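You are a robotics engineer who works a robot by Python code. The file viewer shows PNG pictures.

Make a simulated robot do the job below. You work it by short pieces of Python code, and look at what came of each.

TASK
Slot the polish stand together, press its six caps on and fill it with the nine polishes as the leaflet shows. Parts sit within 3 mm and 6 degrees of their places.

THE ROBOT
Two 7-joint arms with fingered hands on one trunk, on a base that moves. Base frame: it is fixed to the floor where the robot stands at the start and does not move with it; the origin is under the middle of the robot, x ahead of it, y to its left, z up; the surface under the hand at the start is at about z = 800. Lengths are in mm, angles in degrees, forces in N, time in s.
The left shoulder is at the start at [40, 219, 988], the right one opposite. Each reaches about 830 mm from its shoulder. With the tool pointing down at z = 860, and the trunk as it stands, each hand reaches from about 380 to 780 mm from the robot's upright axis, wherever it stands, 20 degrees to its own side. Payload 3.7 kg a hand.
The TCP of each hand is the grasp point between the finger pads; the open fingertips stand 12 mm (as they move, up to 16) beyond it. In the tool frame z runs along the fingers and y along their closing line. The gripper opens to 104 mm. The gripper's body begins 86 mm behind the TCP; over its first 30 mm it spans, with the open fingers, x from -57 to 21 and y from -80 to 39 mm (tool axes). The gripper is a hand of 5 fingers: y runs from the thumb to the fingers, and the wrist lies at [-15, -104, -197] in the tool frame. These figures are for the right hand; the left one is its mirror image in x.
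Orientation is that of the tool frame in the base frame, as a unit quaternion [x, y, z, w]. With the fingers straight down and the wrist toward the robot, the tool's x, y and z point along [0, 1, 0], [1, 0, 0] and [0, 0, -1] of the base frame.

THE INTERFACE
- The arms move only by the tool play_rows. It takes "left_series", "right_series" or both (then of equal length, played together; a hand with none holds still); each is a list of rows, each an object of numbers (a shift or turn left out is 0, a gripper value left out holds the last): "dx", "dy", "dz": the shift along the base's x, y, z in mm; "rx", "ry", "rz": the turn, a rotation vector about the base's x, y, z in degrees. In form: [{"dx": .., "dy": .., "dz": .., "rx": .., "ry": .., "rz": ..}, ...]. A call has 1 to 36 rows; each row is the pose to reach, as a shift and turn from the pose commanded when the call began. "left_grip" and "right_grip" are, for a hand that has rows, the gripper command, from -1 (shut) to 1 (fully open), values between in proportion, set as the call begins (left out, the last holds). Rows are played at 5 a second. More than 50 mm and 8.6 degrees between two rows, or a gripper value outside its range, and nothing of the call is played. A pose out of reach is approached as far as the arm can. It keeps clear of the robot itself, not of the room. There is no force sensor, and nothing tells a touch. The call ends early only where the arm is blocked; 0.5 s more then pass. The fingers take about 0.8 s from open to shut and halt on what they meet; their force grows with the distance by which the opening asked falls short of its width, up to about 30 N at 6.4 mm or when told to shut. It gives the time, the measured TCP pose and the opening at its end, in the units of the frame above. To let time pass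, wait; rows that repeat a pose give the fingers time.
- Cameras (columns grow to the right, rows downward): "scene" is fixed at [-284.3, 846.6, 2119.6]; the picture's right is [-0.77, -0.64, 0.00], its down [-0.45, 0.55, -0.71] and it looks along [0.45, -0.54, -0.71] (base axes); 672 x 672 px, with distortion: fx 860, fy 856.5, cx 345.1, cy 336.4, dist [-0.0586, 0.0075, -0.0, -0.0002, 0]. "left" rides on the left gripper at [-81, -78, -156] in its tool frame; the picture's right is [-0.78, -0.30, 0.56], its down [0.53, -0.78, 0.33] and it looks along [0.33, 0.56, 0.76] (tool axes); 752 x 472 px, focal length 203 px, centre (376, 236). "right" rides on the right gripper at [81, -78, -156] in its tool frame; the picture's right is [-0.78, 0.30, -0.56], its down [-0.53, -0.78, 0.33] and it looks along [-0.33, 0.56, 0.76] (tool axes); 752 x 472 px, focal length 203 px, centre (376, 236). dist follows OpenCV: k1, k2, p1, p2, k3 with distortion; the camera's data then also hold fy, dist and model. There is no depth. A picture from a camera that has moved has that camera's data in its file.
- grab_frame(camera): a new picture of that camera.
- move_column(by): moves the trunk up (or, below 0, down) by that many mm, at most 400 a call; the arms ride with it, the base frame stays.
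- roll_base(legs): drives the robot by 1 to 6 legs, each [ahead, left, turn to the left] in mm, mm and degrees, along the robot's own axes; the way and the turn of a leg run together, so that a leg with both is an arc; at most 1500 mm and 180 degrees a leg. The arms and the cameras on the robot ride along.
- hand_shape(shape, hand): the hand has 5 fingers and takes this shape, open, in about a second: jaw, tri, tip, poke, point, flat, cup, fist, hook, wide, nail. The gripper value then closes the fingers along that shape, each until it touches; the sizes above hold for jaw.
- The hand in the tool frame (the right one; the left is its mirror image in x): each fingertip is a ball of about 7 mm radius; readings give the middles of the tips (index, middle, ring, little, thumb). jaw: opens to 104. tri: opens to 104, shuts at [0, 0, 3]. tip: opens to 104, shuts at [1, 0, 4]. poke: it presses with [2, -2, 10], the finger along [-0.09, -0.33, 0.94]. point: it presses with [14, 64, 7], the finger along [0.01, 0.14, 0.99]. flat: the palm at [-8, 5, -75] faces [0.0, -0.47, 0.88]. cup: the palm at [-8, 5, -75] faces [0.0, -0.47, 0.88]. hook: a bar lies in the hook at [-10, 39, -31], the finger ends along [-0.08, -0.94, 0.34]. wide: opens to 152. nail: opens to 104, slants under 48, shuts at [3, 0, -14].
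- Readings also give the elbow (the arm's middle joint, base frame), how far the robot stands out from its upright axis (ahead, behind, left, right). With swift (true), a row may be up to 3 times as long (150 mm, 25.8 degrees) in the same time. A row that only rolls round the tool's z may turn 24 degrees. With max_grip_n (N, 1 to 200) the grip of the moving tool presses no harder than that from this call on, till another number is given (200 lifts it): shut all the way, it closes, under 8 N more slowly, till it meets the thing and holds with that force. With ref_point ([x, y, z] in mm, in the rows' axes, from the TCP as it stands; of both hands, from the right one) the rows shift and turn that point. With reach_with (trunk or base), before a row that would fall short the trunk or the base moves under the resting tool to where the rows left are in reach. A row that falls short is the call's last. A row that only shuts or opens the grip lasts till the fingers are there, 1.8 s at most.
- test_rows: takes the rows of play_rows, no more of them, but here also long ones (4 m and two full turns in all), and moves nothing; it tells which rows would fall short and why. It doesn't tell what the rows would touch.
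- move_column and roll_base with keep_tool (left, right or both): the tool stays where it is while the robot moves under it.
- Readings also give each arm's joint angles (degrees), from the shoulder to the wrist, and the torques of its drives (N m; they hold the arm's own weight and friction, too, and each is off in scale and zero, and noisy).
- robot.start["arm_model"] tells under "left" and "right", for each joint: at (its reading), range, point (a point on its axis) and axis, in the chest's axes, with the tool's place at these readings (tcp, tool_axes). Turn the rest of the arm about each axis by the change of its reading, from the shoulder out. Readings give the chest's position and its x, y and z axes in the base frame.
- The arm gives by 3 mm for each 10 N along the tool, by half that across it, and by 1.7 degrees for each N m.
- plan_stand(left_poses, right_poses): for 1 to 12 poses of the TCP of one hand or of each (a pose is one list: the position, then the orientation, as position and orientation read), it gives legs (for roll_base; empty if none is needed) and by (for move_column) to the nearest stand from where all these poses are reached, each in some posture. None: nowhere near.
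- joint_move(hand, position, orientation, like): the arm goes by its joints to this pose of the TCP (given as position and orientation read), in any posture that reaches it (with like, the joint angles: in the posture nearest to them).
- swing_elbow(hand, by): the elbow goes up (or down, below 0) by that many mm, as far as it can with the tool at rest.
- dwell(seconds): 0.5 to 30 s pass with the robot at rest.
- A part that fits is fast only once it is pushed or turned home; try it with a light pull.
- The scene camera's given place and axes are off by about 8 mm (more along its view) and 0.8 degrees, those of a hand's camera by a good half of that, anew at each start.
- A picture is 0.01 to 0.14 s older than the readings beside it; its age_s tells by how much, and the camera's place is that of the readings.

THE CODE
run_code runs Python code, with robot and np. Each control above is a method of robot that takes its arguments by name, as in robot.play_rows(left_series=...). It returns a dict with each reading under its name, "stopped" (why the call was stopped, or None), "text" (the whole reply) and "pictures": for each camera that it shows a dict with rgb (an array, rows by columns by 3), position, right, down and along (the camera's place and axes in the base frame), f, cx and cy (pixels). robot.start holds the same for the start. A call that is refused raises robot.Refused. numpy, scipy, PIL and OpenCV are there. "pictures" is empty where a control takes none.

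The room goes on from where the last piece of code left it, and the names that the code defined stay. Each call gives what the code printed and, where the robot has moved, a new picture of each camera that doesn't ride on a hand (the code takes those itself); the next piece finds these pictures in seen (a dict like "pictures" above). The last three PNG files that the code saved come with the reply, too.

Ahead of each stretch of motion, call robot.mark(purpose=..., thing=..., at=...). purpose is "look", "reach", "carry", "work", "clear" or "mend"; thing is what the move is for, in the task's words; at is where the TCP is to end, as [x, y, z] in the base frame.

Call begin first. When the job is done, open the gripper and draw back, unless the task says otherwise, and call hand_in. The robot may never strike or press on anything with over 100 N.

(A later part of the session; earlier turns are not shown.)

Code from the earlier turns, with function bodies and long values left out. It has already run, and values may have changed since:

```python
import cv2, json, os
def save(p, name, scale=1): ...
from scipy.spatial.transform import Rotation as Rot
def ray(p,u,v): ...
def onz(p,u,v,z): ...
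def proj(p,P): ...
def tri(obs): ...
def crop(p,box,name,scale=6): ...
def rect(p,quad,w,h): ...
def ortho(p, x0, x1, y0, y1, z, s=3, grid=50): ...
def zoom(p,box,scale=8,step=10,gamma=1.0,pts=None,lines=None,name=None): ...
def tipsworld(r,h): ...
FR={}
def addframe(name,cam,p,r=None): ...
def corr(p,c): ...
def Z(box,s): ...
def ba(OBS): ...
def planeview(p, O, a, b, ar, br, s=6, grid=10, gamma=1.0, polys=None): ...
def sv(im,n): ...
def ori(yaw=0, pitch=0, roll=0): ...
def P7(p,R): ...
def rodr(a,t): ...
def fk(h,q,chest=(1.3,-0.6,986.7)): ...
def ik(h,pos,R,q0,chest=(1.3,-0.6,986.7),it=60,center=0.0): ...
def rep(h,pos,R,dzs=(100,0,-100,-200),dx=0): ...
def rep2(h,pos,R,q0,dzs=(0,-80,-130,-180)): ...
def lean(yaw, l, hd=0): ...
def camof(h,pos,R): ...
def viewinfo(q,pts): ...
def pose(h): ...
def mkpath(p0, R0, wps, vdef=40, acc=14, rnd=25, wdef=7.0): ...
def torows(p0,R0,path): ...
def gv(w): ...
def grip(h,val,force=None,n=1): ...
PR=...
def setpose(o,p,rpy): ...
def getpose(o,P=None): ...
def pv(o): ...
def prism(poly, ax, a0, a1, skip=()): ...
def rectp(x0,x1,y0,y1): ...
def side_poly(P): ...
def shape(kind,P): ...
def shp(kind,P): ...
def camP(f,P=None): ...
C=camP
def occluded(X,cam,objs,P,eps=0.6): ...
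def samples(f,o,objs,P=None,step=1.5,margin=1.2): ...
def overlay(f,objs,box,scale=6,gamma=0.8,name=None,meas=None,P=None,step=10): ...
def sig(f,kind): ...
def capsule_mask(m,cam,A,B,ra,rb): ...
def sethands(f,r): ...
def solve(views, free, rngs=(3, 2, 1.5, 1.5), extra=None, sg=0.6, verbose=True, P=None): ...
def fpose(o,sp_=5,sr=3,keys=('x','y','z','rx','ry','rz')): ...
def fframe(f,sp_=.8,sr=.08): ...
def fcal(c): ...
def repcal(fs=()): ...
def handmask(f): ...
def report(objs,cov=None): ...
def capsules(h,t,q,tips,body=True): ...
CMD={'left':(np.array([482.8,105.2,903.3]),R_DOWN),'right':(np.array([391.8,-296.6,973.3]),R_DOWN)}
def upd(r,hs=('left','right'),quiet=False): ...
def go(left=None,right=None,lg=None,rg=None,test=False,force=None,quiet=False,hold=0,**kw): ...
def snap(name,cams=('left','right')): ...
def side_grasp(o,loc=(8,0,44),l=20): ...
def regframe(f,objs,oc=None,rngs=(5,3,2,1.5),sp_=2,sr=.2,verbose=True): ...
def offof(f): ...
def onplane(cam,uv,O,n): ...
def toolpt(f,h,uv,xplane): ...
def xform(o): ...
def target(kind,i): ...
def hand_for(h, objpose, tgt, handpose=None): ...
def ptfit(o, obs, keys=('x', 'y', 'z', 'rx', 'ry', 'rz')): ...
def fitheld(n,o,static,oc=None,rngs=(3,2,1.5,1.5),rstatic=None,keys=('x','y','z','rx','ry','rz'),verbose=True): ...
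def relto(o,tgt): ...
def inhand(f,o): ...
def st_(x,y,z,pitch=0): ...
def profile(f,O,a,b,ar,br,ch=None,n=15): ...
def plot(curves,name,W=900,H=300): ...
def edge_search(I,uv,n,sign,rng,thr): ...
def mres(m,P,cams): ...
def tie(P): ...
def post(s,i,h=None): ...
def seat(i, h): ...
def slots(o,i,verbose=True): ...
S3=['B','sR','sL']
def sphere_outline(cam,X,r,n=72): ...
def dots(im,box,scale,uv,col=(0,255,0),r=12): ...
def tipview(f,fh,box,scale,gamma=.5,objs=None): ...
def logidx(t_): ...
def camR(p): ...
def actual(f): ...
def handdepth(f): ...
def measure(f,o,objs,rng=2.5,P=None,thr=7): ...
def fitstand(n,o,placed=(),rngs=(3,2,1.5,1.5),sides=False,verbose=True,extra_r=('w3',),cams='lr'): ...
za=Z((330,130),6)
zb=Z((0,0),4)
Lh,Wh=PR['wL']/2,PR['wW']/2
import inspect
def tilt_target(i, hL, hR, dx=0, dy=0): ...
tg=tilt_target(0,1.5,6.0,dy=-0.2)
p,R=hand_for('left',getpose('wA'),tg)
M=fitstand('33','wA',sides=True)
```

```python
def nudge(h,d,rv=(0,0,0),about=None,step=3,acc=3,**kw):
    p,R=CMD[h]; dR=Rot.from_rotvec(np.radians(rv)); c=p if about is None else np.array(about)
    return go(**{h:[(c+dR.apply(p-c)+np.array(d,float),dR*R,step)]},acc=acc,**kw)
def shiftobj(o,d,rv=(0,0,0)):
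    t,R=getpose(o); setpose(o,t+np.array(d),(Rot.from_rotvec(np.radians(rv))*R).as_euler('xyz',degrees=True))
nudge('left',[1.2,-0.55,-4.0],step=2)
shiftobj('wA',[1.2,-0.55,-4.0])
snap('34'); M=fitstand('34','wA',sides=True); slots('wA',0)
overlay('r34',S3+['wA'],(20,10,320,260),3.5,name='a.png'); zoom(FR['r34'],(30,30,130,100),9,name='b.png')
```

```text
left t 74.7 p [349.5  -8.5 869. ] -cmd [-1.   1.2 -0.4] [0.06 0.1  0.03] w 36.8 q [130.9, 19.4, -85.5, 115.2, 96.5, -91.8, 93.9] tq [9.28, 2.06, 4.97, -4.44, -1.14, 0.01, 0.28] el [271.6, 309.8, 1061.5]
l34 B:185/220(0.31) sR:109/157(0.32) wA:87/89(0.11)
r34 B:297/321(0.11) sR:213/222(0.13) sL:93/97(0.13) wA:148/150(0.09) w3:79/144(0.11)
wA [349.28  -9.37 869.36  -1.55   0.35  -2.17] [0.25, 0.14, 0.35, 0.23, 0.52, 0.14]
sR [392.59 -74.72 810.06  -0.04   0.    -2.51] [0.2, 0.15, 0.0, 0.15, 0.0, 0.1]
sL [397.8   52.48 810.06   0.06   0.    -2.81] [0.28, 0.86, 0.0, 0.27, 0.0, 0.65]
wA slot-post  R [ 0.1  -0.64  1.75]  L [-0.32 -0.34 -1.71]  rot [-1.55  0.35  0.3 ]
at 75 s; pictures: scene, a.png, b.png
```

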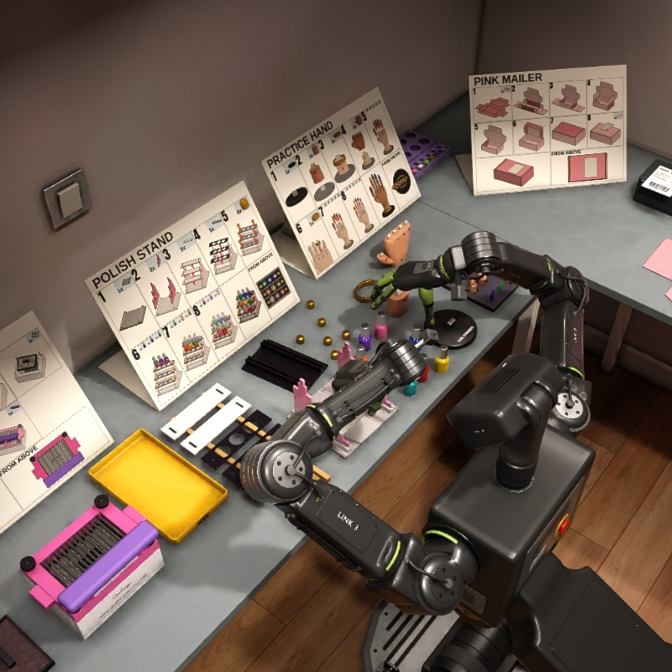

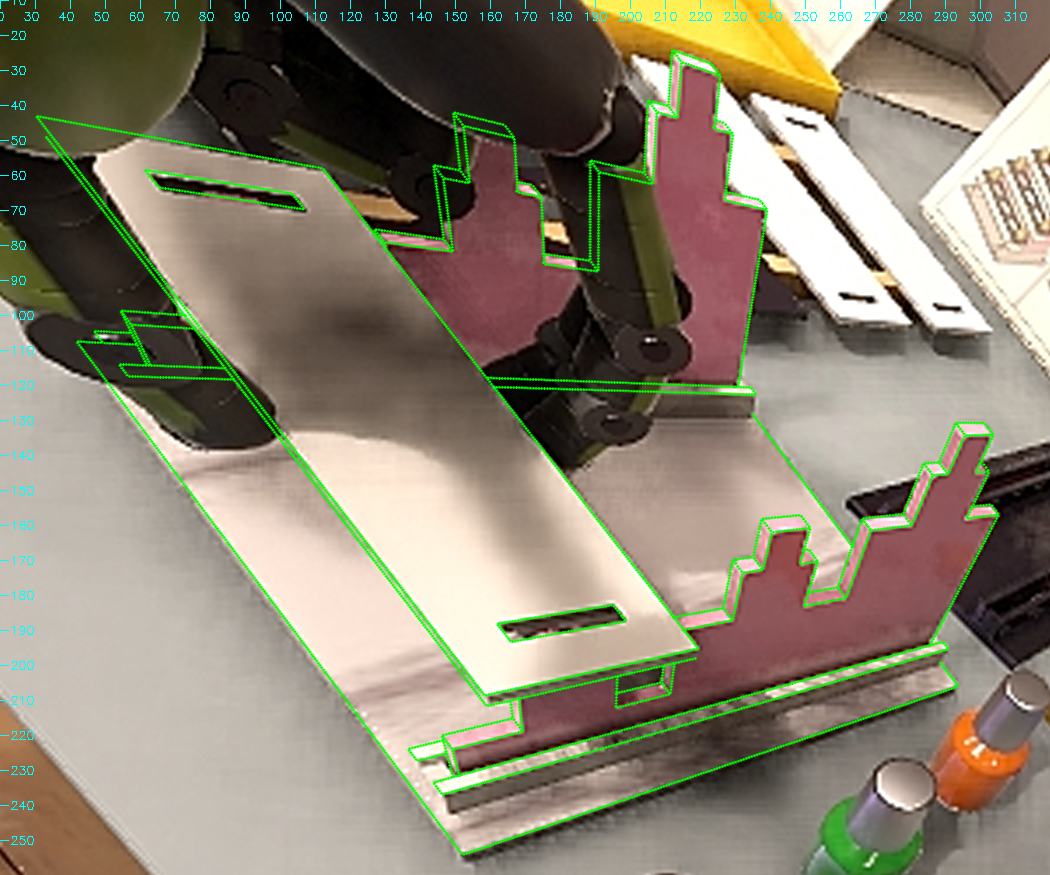

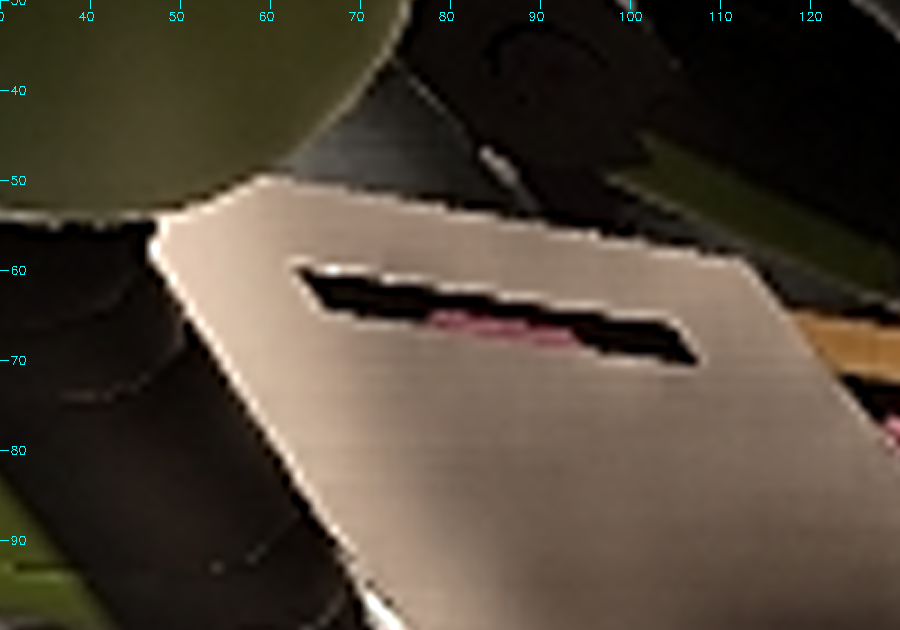

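```python
nudge('left',[0.1,0.35,-5.5],rv=(0.8,0,-0.15),step=2)
shiftobj('wA',[0.1,0.35,-5.5],(0.8,0,-0.15))
snap('35'); M=fitstand('35','wA',sides=True); slots('wA',0)
overlay('r35',S3+['wA'],(20,10,320,260),3.5,name='a.png'); zoom(FR['l35'],(410,190,490,280),9,name='b.png')
```

```text
left t 75.9 p [349.4 -10.  864.5] -cmd [-1.2 -0.7  0.6] [0.15 0.16 0.09] w 36.1 q [130.6, 18.7, -86.1, 115.3, 96.0, -91.9, 94.2] tq [10.1, 2.18, 4.89, -5.28, -1.05, -0.08, 0.29] el [271.6, 304.8, 1060.0]
l35 B:160/205(0.27) sR:114/172(0.27) wA:85/88(0.12)
r35 B:289/314(0.10) sR:211/222(0.13) sL:102/103(0.14) wA:120/125(0.06) w3:78/144(0.09)
wA [350.46 -10.11 863.18   1.18   1.35  -1.42] [0.29, 0.13, 0.5, 0.37, 0.64, 0.19]
sR [392.51 -74.65 810.06   0.97   0.    -2.42] [0.2, 0.16, 0.0, 0.15, 0.0, 0.1]
sL [397.78  52.37 810.06   0.43   0.    -2.6 ] [0.27, 0.85, 0.0, 0.27, 0.0, 0.61]
wA slot-post  R [ 2.12 -0.29 -7.46]  L [ 0.06 -0.24 -4.84]  rot [1.17 1.36 1.03]
at 76 s; pictures: scene, a.png, b.png
```

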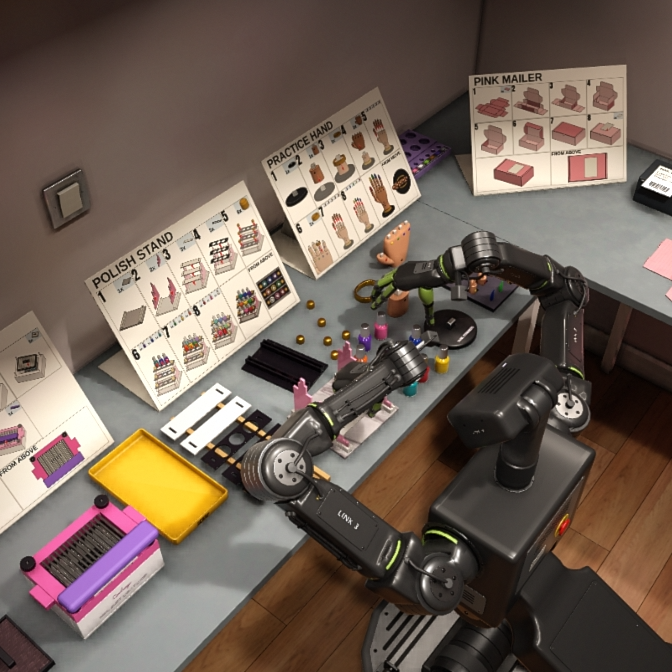

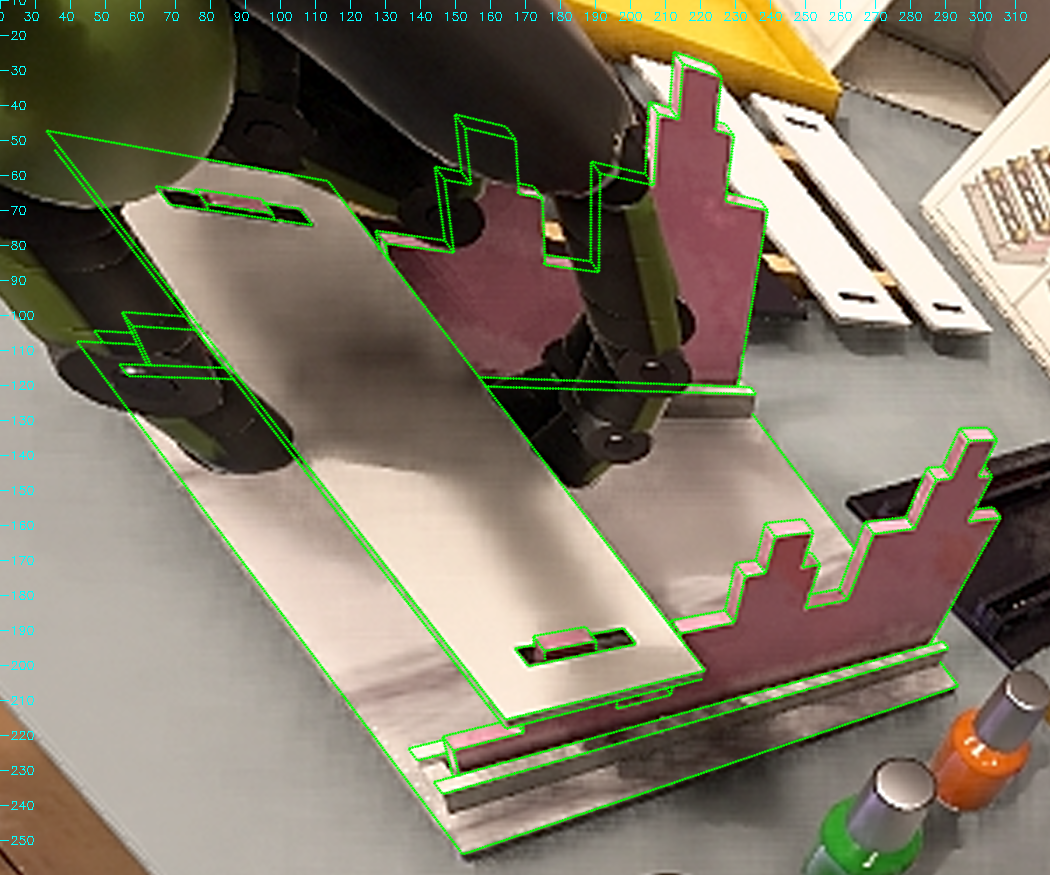

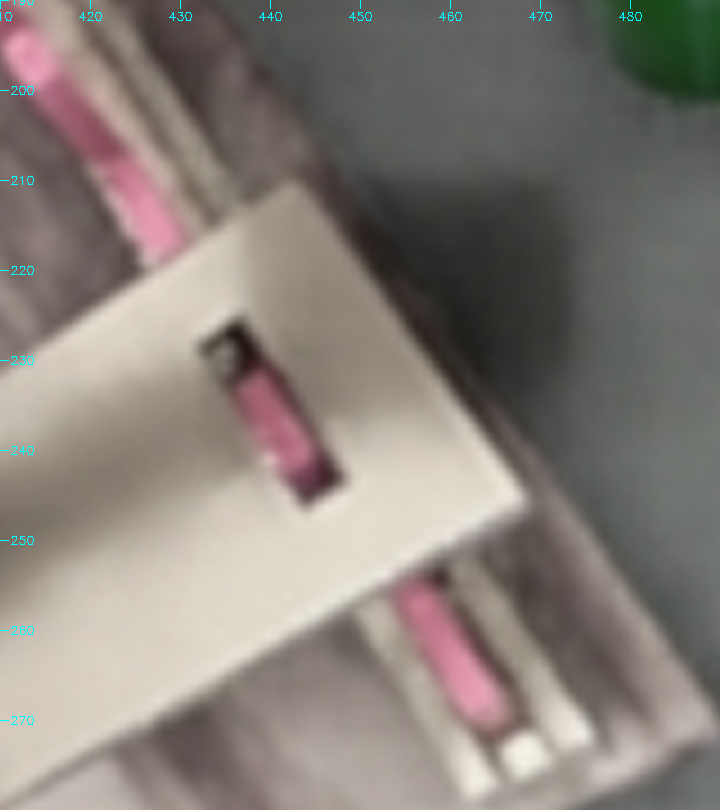

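```python
tg=tilt_target(0,-11.5,-11.5); t,R=getpose('wA')
d=tg[0]-t; rv=np.degrees((tg[1]*R.inv()).as_rotvec()); print(d,rv)
d[1]=0.6; rv[1]*=0.7
nudge('left',d,rv=rv,about=t,step=2)
shiftobj('wA',d,rv)
snap('36'); M=fitstand('36','wA',sides=True); slots('wA',0)
overlay('r36',S3+['wA'],(20,10,320,260),3.5,name='a.png'); zoom(FR['l36'],(410,190,490,280),9,name='b.png')
```

```text
[-1.16607439  0.30678825 -5.34463703] [-1.22169595 -1.31032431 -0.9378979 ]
left t 77.5 p [349.4  -9.9 860.1] -cmd [-0.  -1.2  1.5] [0.28 0.05 0.14] w 36.2 q [130.0, 19.7, -86.0, 117.6, 94.4, -90.6, 95.2] tq [9.36, 1.36, 4.88, -4.67, -1.07, -0.13, 0.3] el [270.8, 307.6, 1055.6]
l36 B:193/254(0.26) sR:146/181(0.34) sL:1/18(0.63) wA:96/96(0.10)
r36 B:311/323(0.11) sR:205/218(0.17) sL:105/106(0.12) wA:122/130(0.06) w3:80/143(0.10)
wA [349.3   -9.69 858.15   0.49   0.48  -2.31] [0.24, 0.12, 0.33, 0.21, 0.61, 0.13]
sR [392.61 -74.27 810.06   0.78   0.    -2.22] [0.19, 0.16, 0.0, 0.15, 0.0, 0.1]
sL [397.72  52.44 810.06   0.01   0.    -2.68] [0.26, 0.83, 0.0, 0.27, 0.0, 0.6]
wA slot-post  R [ -0.06  -0.41 -11.72]  L [ -0.03  -0.38 -10.64]  rot [0.49 0.48 0.15]
at 78 s; pictures: scene, a.png, b.png
```

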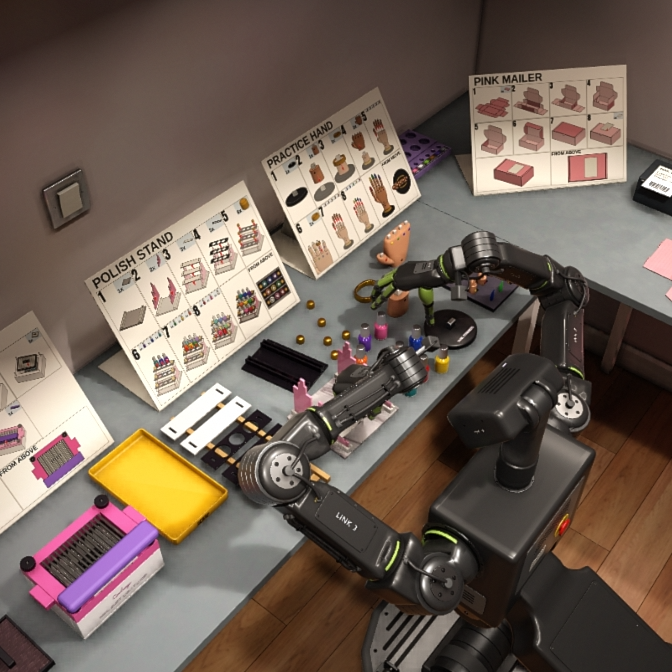

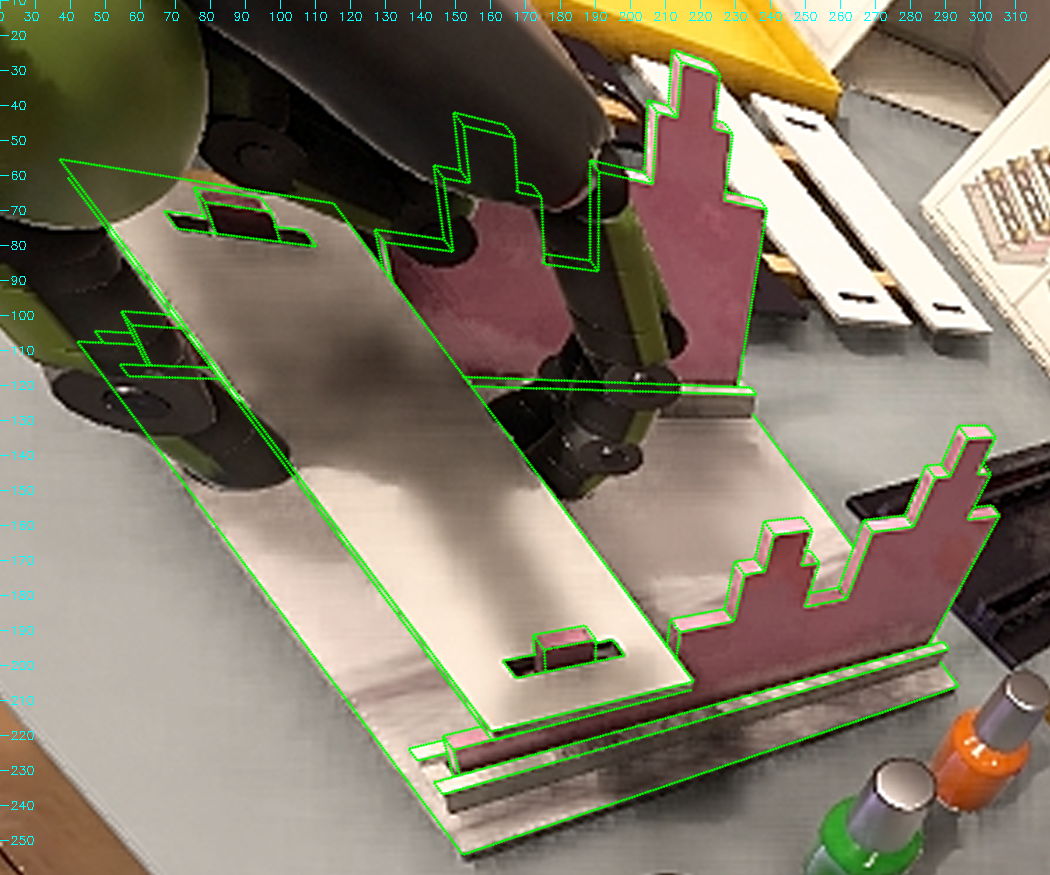

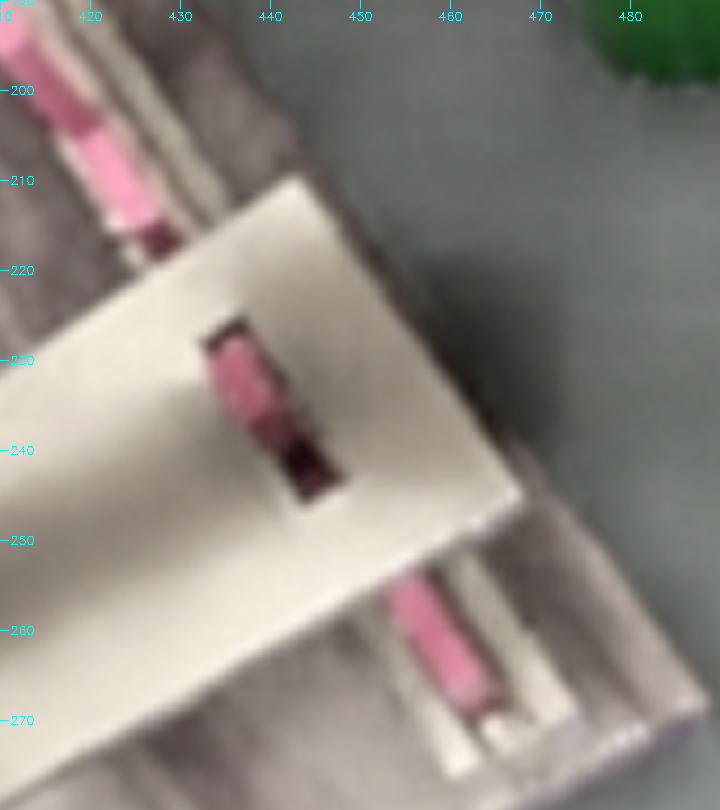

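```python
d=np.array([0,0.3,-9.0]); rv=np.array([-0.4,0,-0.1])
nudge('left',d,rv=rv,step=3)
shiftobj('wA',d,rv)
snap('37'); M=fitstand('37','wA',sides=True); slots('wA',0)
overlay('r37',S3+['wA'],(20,10,320,260),3.5,name='a.png'); zoom(FR['l37'],(410,190,490,280),9,name='b.png')
```

```text
left t 78.6 p [349.7  -8.3 850.4] -cmd [0.3 0.1 0.8] [0.12 0.16 0.32] w 36.8 q [129.0, 20.2, -86.5, 119.1, 93.2, -89.7, 96.4] tq [9.27, 1.86, 4.59, -4.57, -1.24, -0.03, 0.3] el [276.5, 310.8, 1052.6]
l37 B:206/270(0.25) sR:178/196(0.35) sL:13/27(0.18) wA:97/98(0.14)
r37 B:319/340(0.11) sR:219/228(0.25) sL:114/121(0.15) wA:107/109(0.07) w3:80/143(0.12)
wA [349.64  -8.82 849.12  -0.09   0.8   -2.57] [0.25, 0.11, 0.31, 0.2, 0.71, 0.13]
sR [392.67 -73.85 810.06   0.72   0.    -1.94] [0.19, 0.14, 0.0, 0.14, 0.0, 0.09]
sL [397.67  52.67 810.06  -0.28   0.    -2.94] [0.24, 0.7, 0.0, 0.26, 0.0, 0.53]
wA slot-post  R [ -0.1    0.08 -20.12]  L [  0.59  -0.15 -20.32]  rot [-0.09  0.8  -0.1 ]
at 79 s; pictures: scene, a.png, b.png
```

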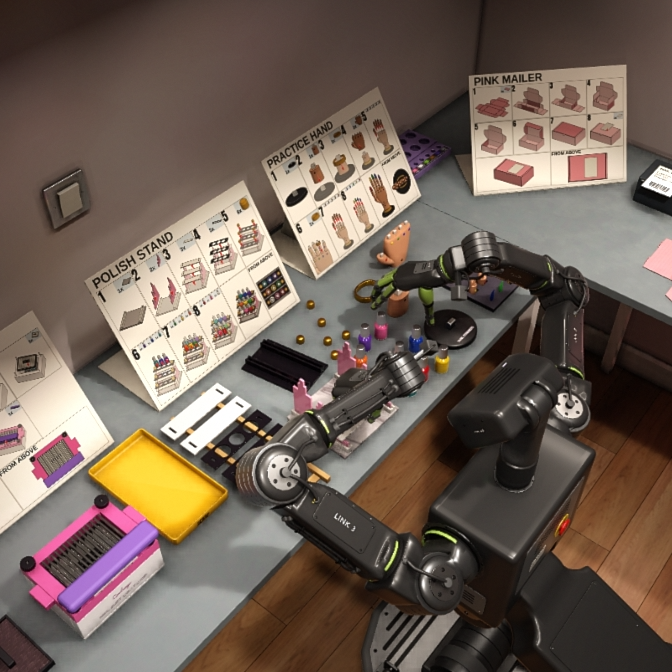

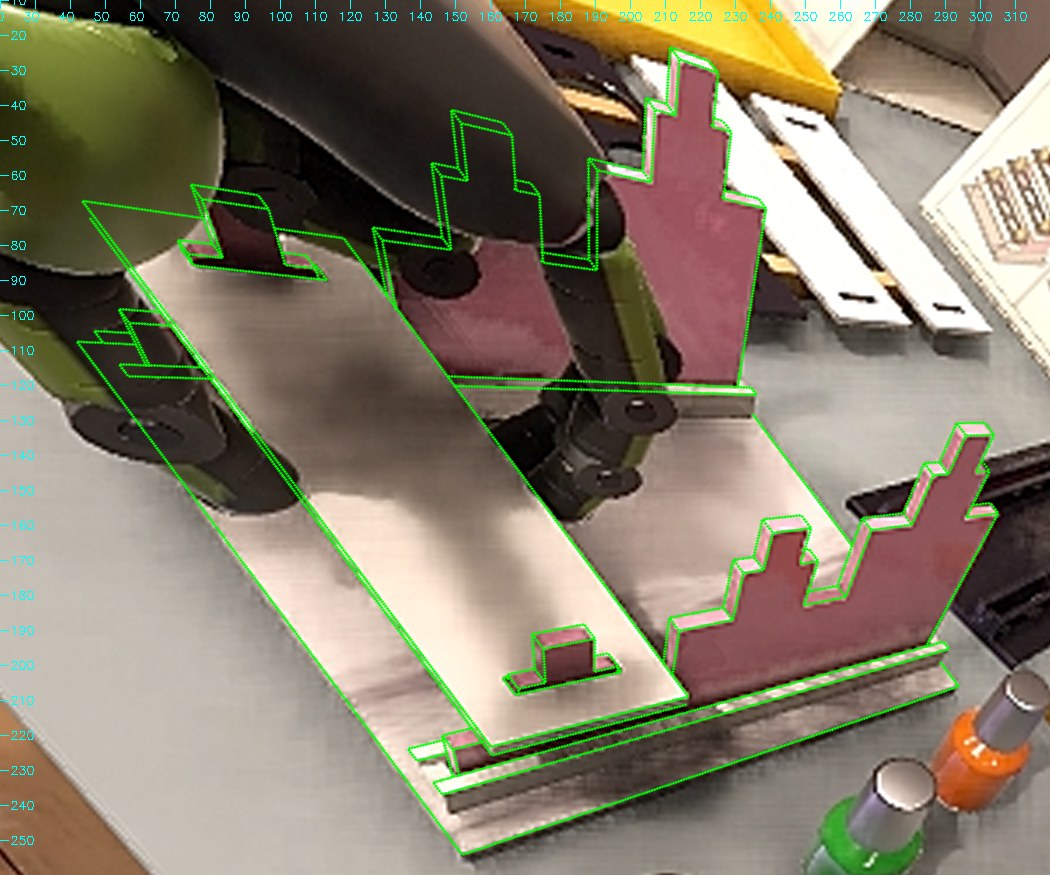

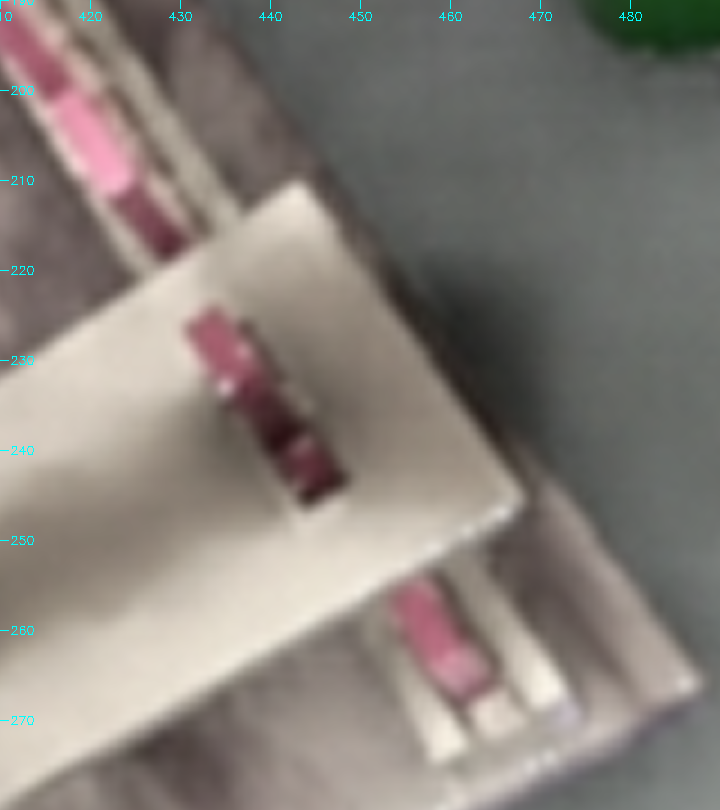

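```python
d=np.array([-0.1,-0.1,-13.8]); rv=np.array([0,0,0])
nudge('left',d,rv=rv,step=5,acc=4)
shiftobj('wA',d+[0,0,.3],rv)
snap('38'); M=fitstand('38','wA',sides=True); slots('wA',0)
overlay('r38',S3+['wA'],(20,10,320,260),3.5,name='a.png'); zoom(FR['l38'],(330,130,520,340),5,name='b.png')
```

```text
left t 79.8 p [349.   -6.7 836.5] -cmd [-0.3  1.8  0.7] [0.12 0.16 0.32] w 37.2 q [127.9, 20.2, -87.5, 120.9, 91.5, -89.0, 98.2] tq [8.68, 1.89, 4.21, -3.88, -0.88, -0.05, 0.2] el [279.0, 310.6, 1047.6]
l38 B:222/276(0.23) sR:202/228(0.44) sL:41/47(0.22) wA:75/91(0.07)
r38 B:261/281(0.11) sR:226/236(0.28) sL:116/125(0.15) wA:77/78(0.06) w3:80/143(0.10)
wA [349.52  -8.47 835.17   0.22  -0.07  -2.6 ] [0.26, 0.11, 0.32, 0.27, 0.92, 0.15]
sR [392.85 -73.48 810.06   1.01   0.    -1.73] [0.18, 0.14, 0.0, 0.13, 0.0, 0.09]
sL [397.89  53.06 810.06   0.03   0.    -3.06] [0.23, 0.48, 0.0, 0.23, 0.0, 0.33]
wA slot-post  R [ -0.37   0.17 -34.41]  L [  0.34  -0.1  -33.93]  rot [ 0.22 -0.07 -0.13]
at 80 s; pictures: scene, a.png, b.png
```

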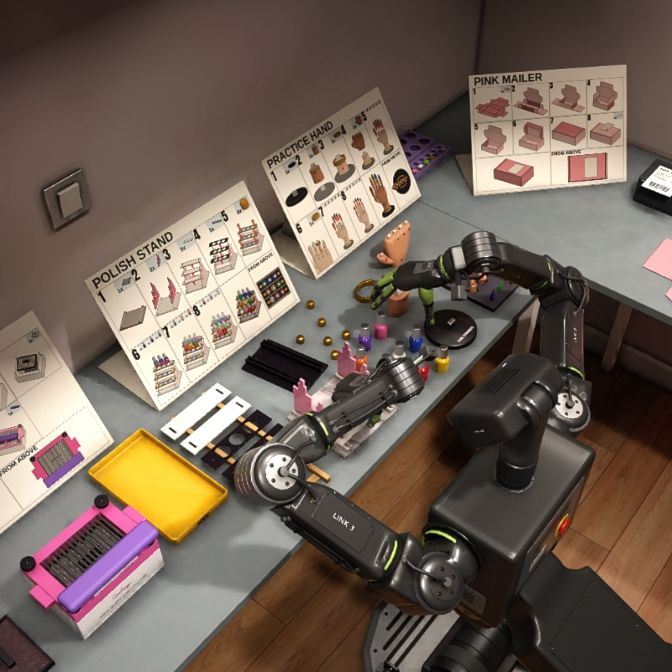

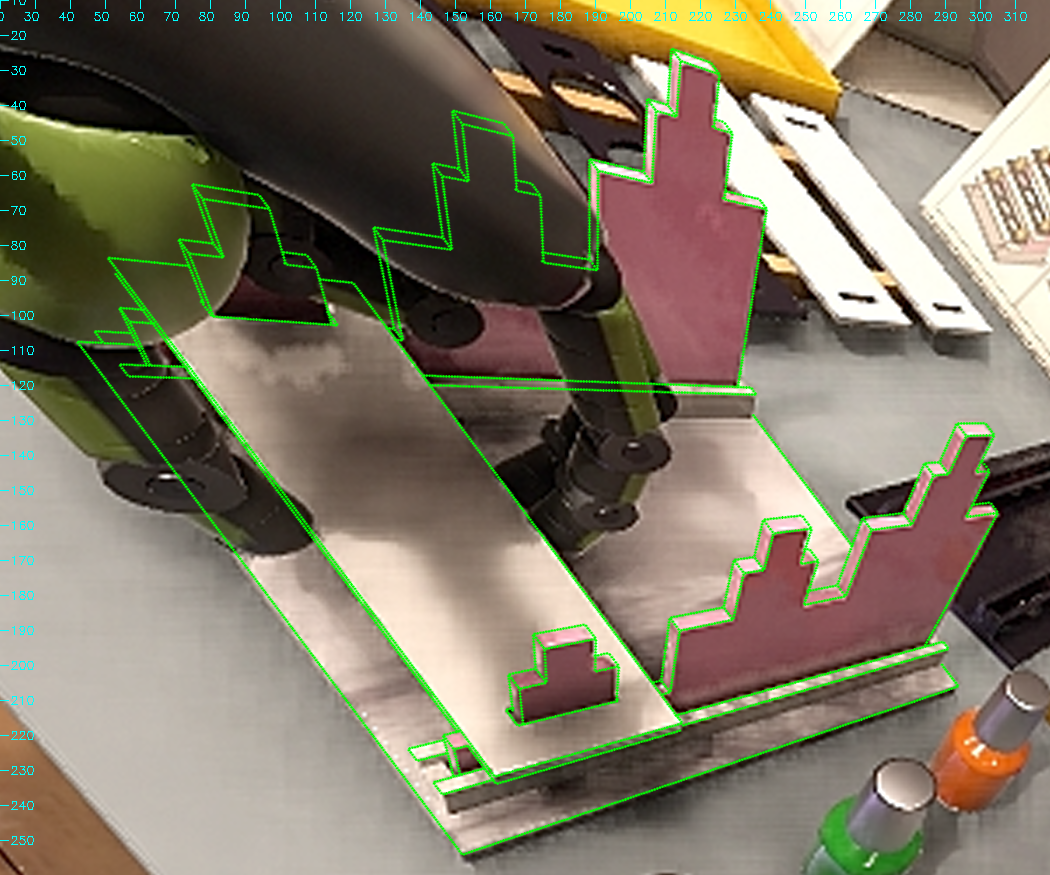

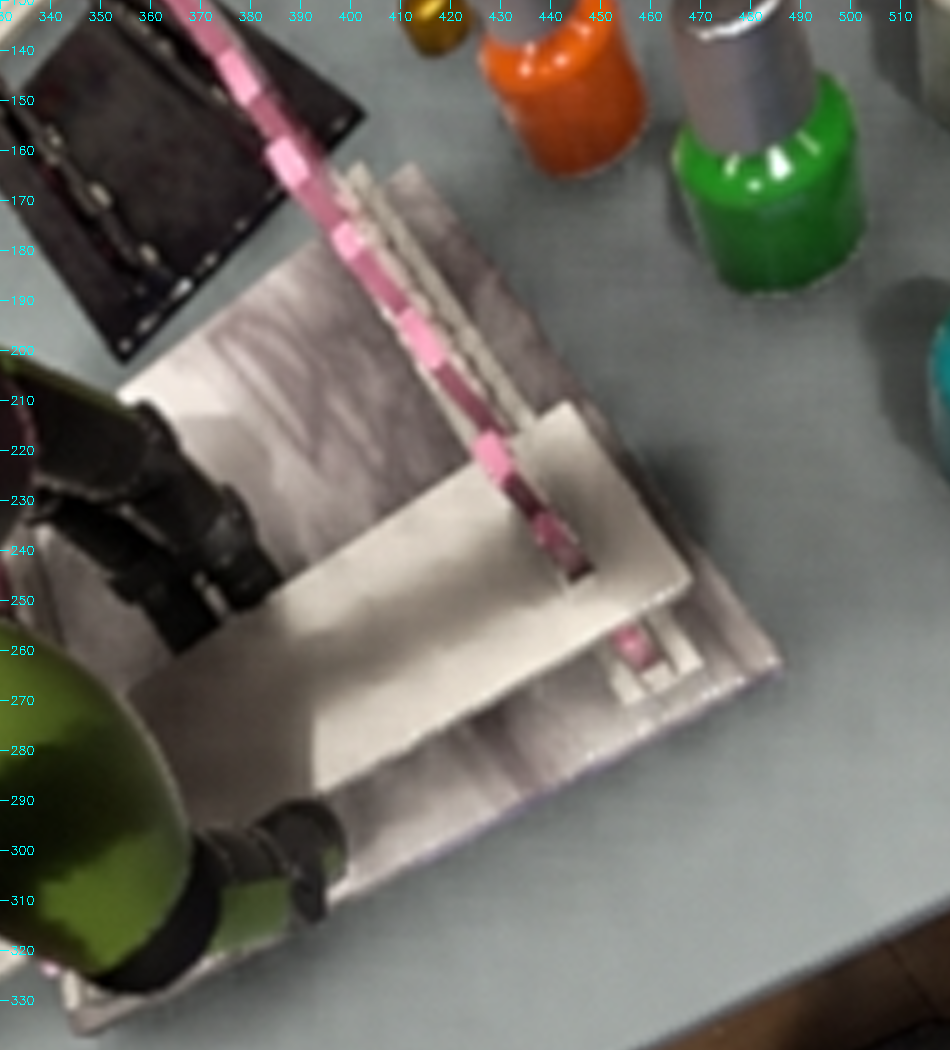

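```python
robot.mark(purpose='clear',thing='front white shelf',at=[349,-8,900])
grip('left',gv(47),n=2)
p0,R0=CMD['left']
t3,R3=getpose('w3'); print(pv('w3'),pv('w2'))
Rg=ori(-0.8)
pre=np.array([t3[0]+2.6,t3[1]+1.5,842.])
robot.mark(purpose='reach',thing='middle white shelf',at=[pre[0],pre[1],819])
W=[(p0+[0,0,30],R0,15),(p0+[5,3,105],R0,35),([470,90,965],Rg,45),([pre[0]-8,pre[1]-4,900],Rg,40),(pre,Rg,20)]
go(left=W,test=True)
go(left=W)
snap('39')
print(FR['l39']['tips'])
fr=fframe('r39',1.5,.15); fr.update(fpose('B',1,1,keys=('x','y','rz'))); fr.update(fpose('wA',1,1))
for s_ in('sL','sR'): fr.update(fpose(s_,1,2,keys=('x','y','rx','rz')))
M,cov=solve({'r39':(S3+['wA','k1','k2'],S3+['wA'])},fr); report(S3+['wA'],cov)
overlay('r39',S3+['wA'],(20,10,320,260),3.5,name='a.png'); overlay('l39',['w3','w2','k3'],(300,150,560,400),4,name='b.png')
```

```text
left t 81.3 p [349.3  -7.7 836.5] -cmd [-0.   0.8  0.7] [0.2  0.23 0.32] w 46.7 q [127.8, 20.2, -87.5, 121.0, 91.5, -88.9, 98.2] tq [9.56, 1.85, 5.34, -4.67, -1.02, -0.11, 0.27] el [279.0, 310.6, 1047.6]
  tips [[-9.1, 30.2, 3.4], [8.1, 31.7, 4.1], [26.3, -5.8, -56.9], [36.1, -7.1, -63.3], [-1.0, -31.5, 3.8]]
[617.93864696 170.13701885 817.458537     0.           0.          -0.36894691] [563.0928238  170.53282155 817.48625008   0.           0.          -0.43225498]
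17 rows: every row is in reach
left fingertips at the last pose, as now bent (base frame): [[649.0, 163.0, 838.0], [651.0, 180.0, 838.0], [614.0, 197.0, 899.0], [612.0, 209.0, 905.0], [589.0, 172.0, 839.0]]
left t 85.7 p [619.7 173.8 843.5] -cmd [-0.8  2.2  1.5] [-0.08  0.24 -0.17] w 46.9 q [112.5, 32.3, -92.4, 74.2, 81.4, -76.6, 42.4] tq [14.56, -0.82, 6.32, -2.5, -0.69, 0.51, 0.21] el [297.0, 371.4, 967.7]
[[ -9.1  30.2   3.4]
 [  8.1  31.7   4.1]
 [ 24.5  -6.9 -56.2]
 [ 35.4  -7.7 -61.8]
 [ -1.  -31.5   3.8]]
r39 B:302/386(0.10) sR:231/240(0.15) sL:358/368(0.21) wA:168/168(0.08) k1:231/289(0.12) k2:151/193(0.24)
B [394.44 -11.51 808.61   0.     0.    -2.51] [0.27, 0.22, 0.0, 0.0, 0.0, 0.1]
sR [391.97 -75.12 810.06   0.03   0.    -2.53] [0.3, 0.29, 0.0, 0.18, 0.0, 0.13]
sL [397.45  52.12 810.06  -0.05   0.    -2.66] [0.17, 0.28, 0.0, 0.22, 0.0, 0.14]
wA [349.17  -8.66 834.93   0.18   0.03  -2.75] [0.34, 0.55, 0.69, 0.23, 0.46, 0.12]
at 86 s; pictures: scene, a.png, b.png
```

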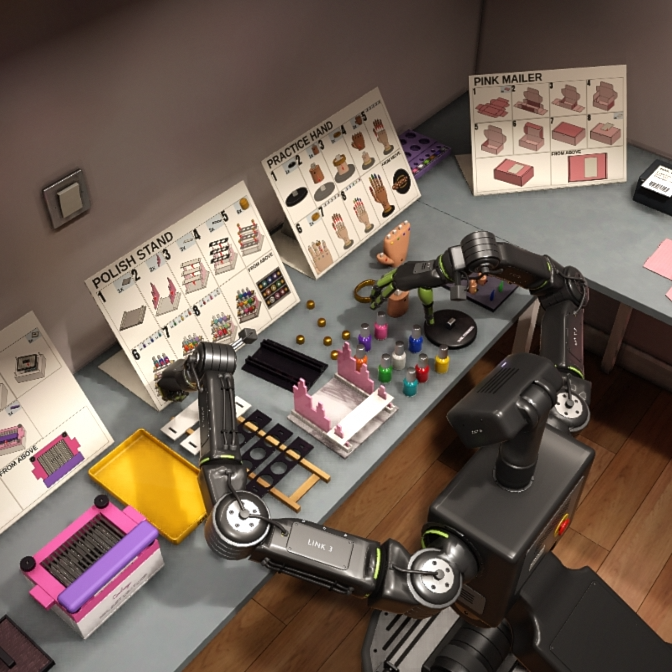

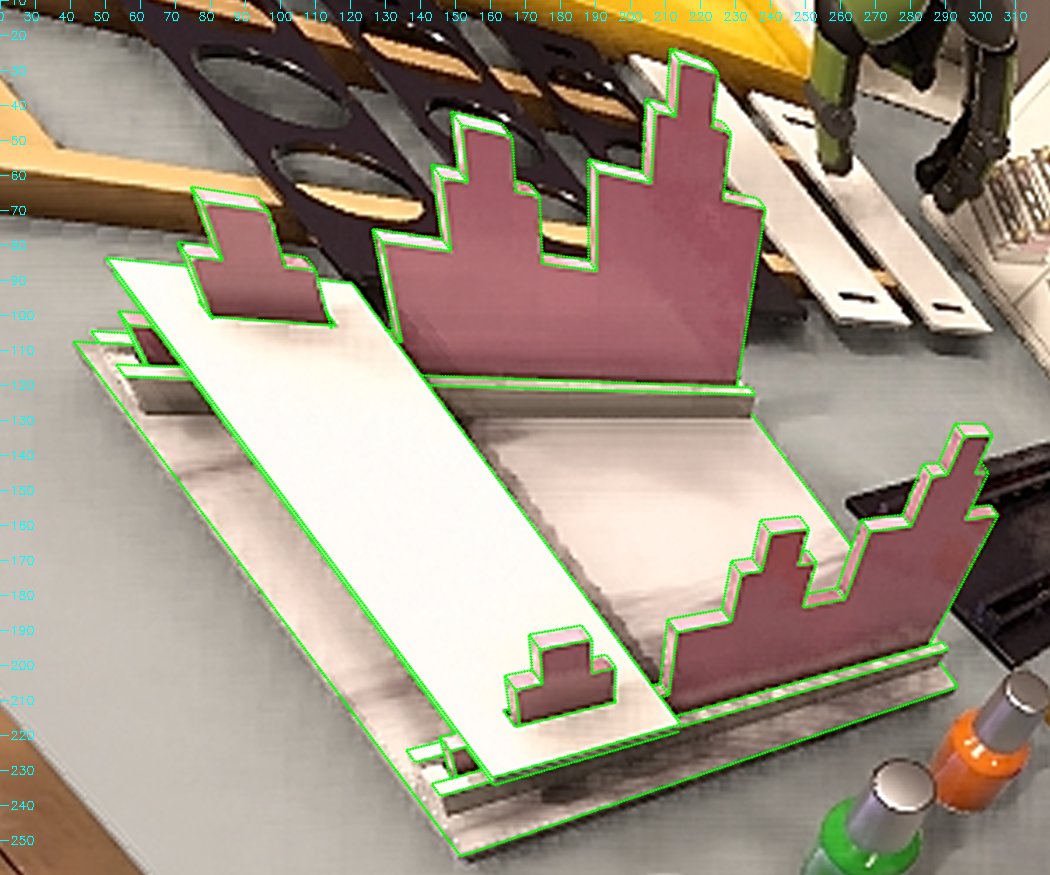

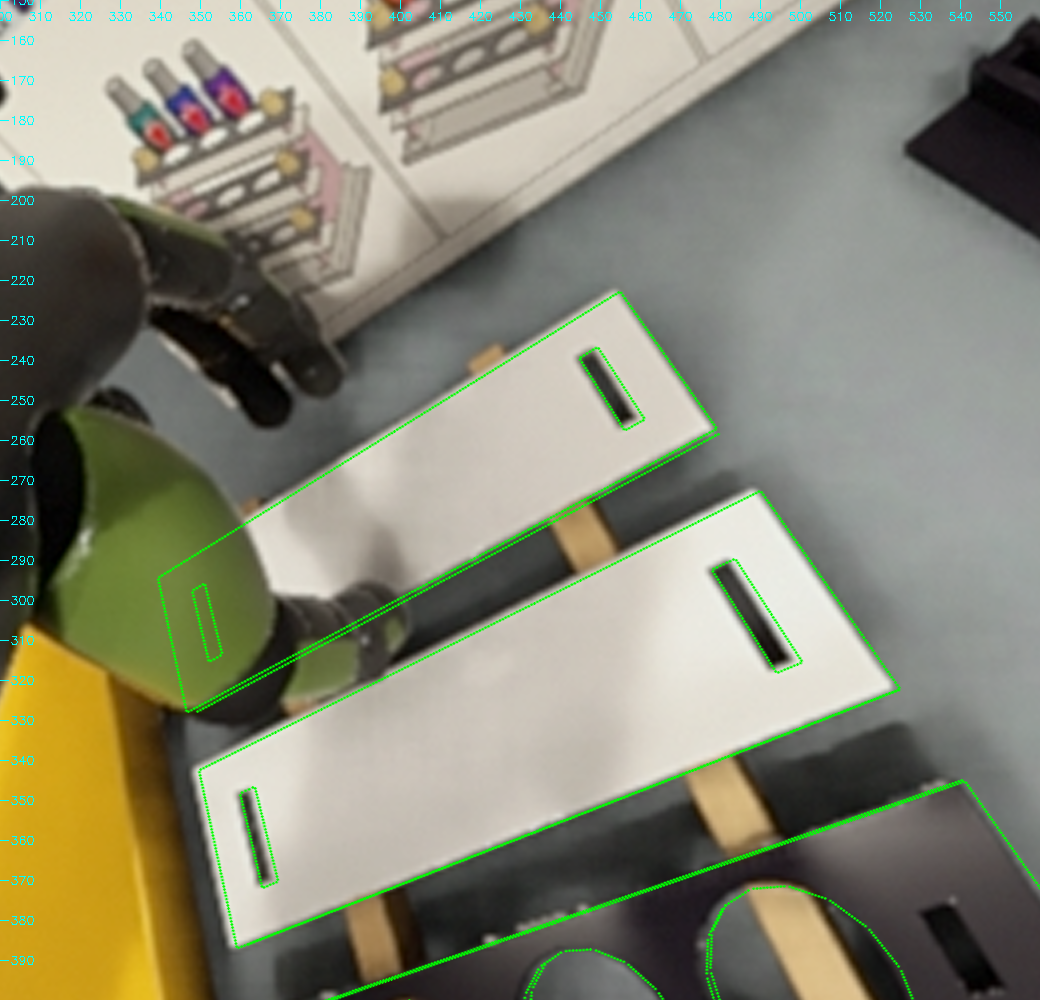

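```python
M,cov=regframe('l39',['w3','w2','k3'],rngs=(4,3,2,1.5))
def tipsw(f):
    p,R=actual(f); return R.apply(FR[f]['tips'])+p
print(offof('l39')); T=tipsw('l39'); t,R=getpose('w3'); print(R.inv().apply(T-t).round(1))
im=tipview('l39','l39',(330,210,530,400),5,objs=['w3','w2','k3']); sv(im,'a.png')
t,R=getpose('k3')
sv(planeview(C('l39'),t-[0,0,4],R.apply([0,-1,0]),R.apply([1,0,0]),(-90,90),(-70,90),s=6,gamma=.7),'b.png')
```

```text
l39 w3:117/119(0.07) w2:329/329(0.09) k3:351/630(0.20)
(array([0.14028545, 0.57831711, 1.61205696]), array([-0.12520297,  0.17532455, -0.31310396]))
[[ 32.8  -7.4  22.7]
 [ 34.5   9.8  21.9]
 [ -3.7  26.8  82.3]
 [ -4.3  37.7  87.9]
 [-28.8   1.5  22.5]]
at 86 s; pictures: a.png, b.png
```

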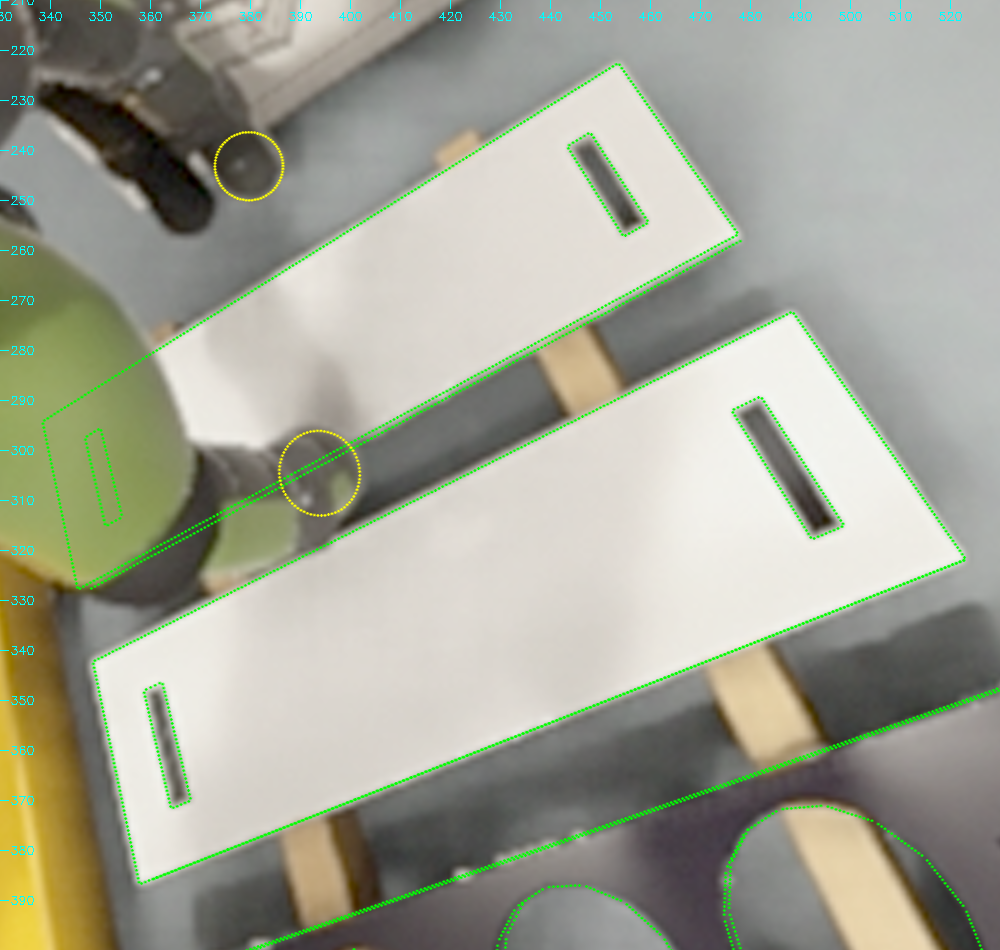

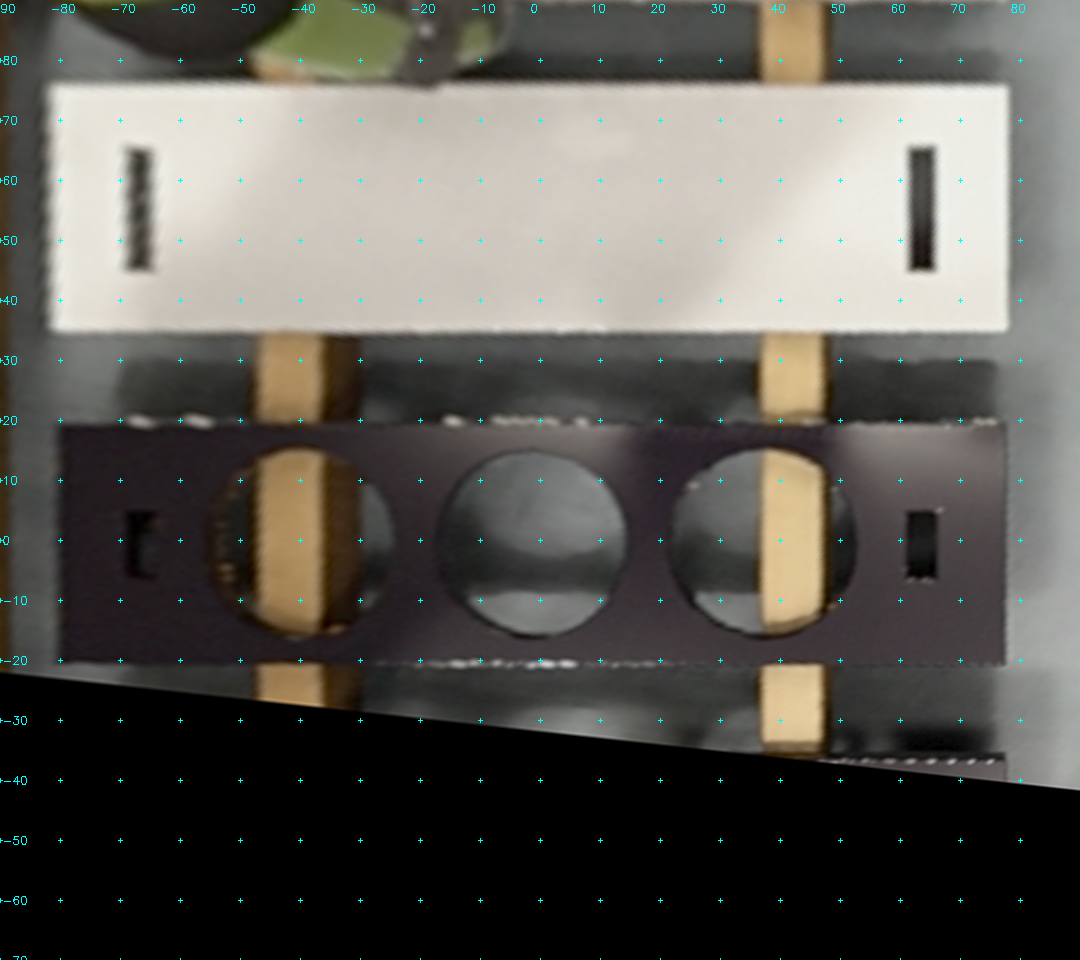

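```python
p,R=CMD['left']
R2=Rot.from_euler('z',0.4,degrees=True)*R
go(left=[(p+[1.3,-0.3,-13],R2,10),(p+[1.3,-0.3,-24.8],R2,5)],acc=5)
snap('40')
M,cov=regframe('l40',['w3','w2','k3'],rngs=(4,3,2,1.5))
print(offof('l40')); T=tipsw('l40'); t,R=getpose('w3'); print(R.inv().apply(T-t).round(1))
im=tipview('l40','l40',(330,190,530,380),5,objs=['w3','w2','k3']); sv(im,'a.png')
zoom(FR['r40'],(220,20,330,130),8,name='b.png')
```

```text
left t 87.2 p [620.7 171.9 817.2] -cmd [-1.1  0.6  0. ] [ 0.    0.32 -0.25] w 47.1 q [110.2, 33.2, -93.1, 77.0, 79.2, -74.9, 45.1] tq [14.24, 0.01, 6.09, -2.66, -0.76, 0.58, 0.3] el [300.1, 373.1, 951.7]
l40 w3:111/111(0.06) w2:127/347(0.09) k3:370/632(0.24)
(array([-0.78801319, -0.877307  ,  0.04603021]), array([ 0.06263806,  0.48864194, -0.29706122]))
[[ 33.2  -8.9  -3.9]
 [ 34.8   8.3  -4.6]
 [ -3.2  24.8  56.1]
 [ -3.9  35.7  61.7]
 [-28.9   0.5  -3. ]]
at 87 s; pictures: scene, a.png, b.png
```

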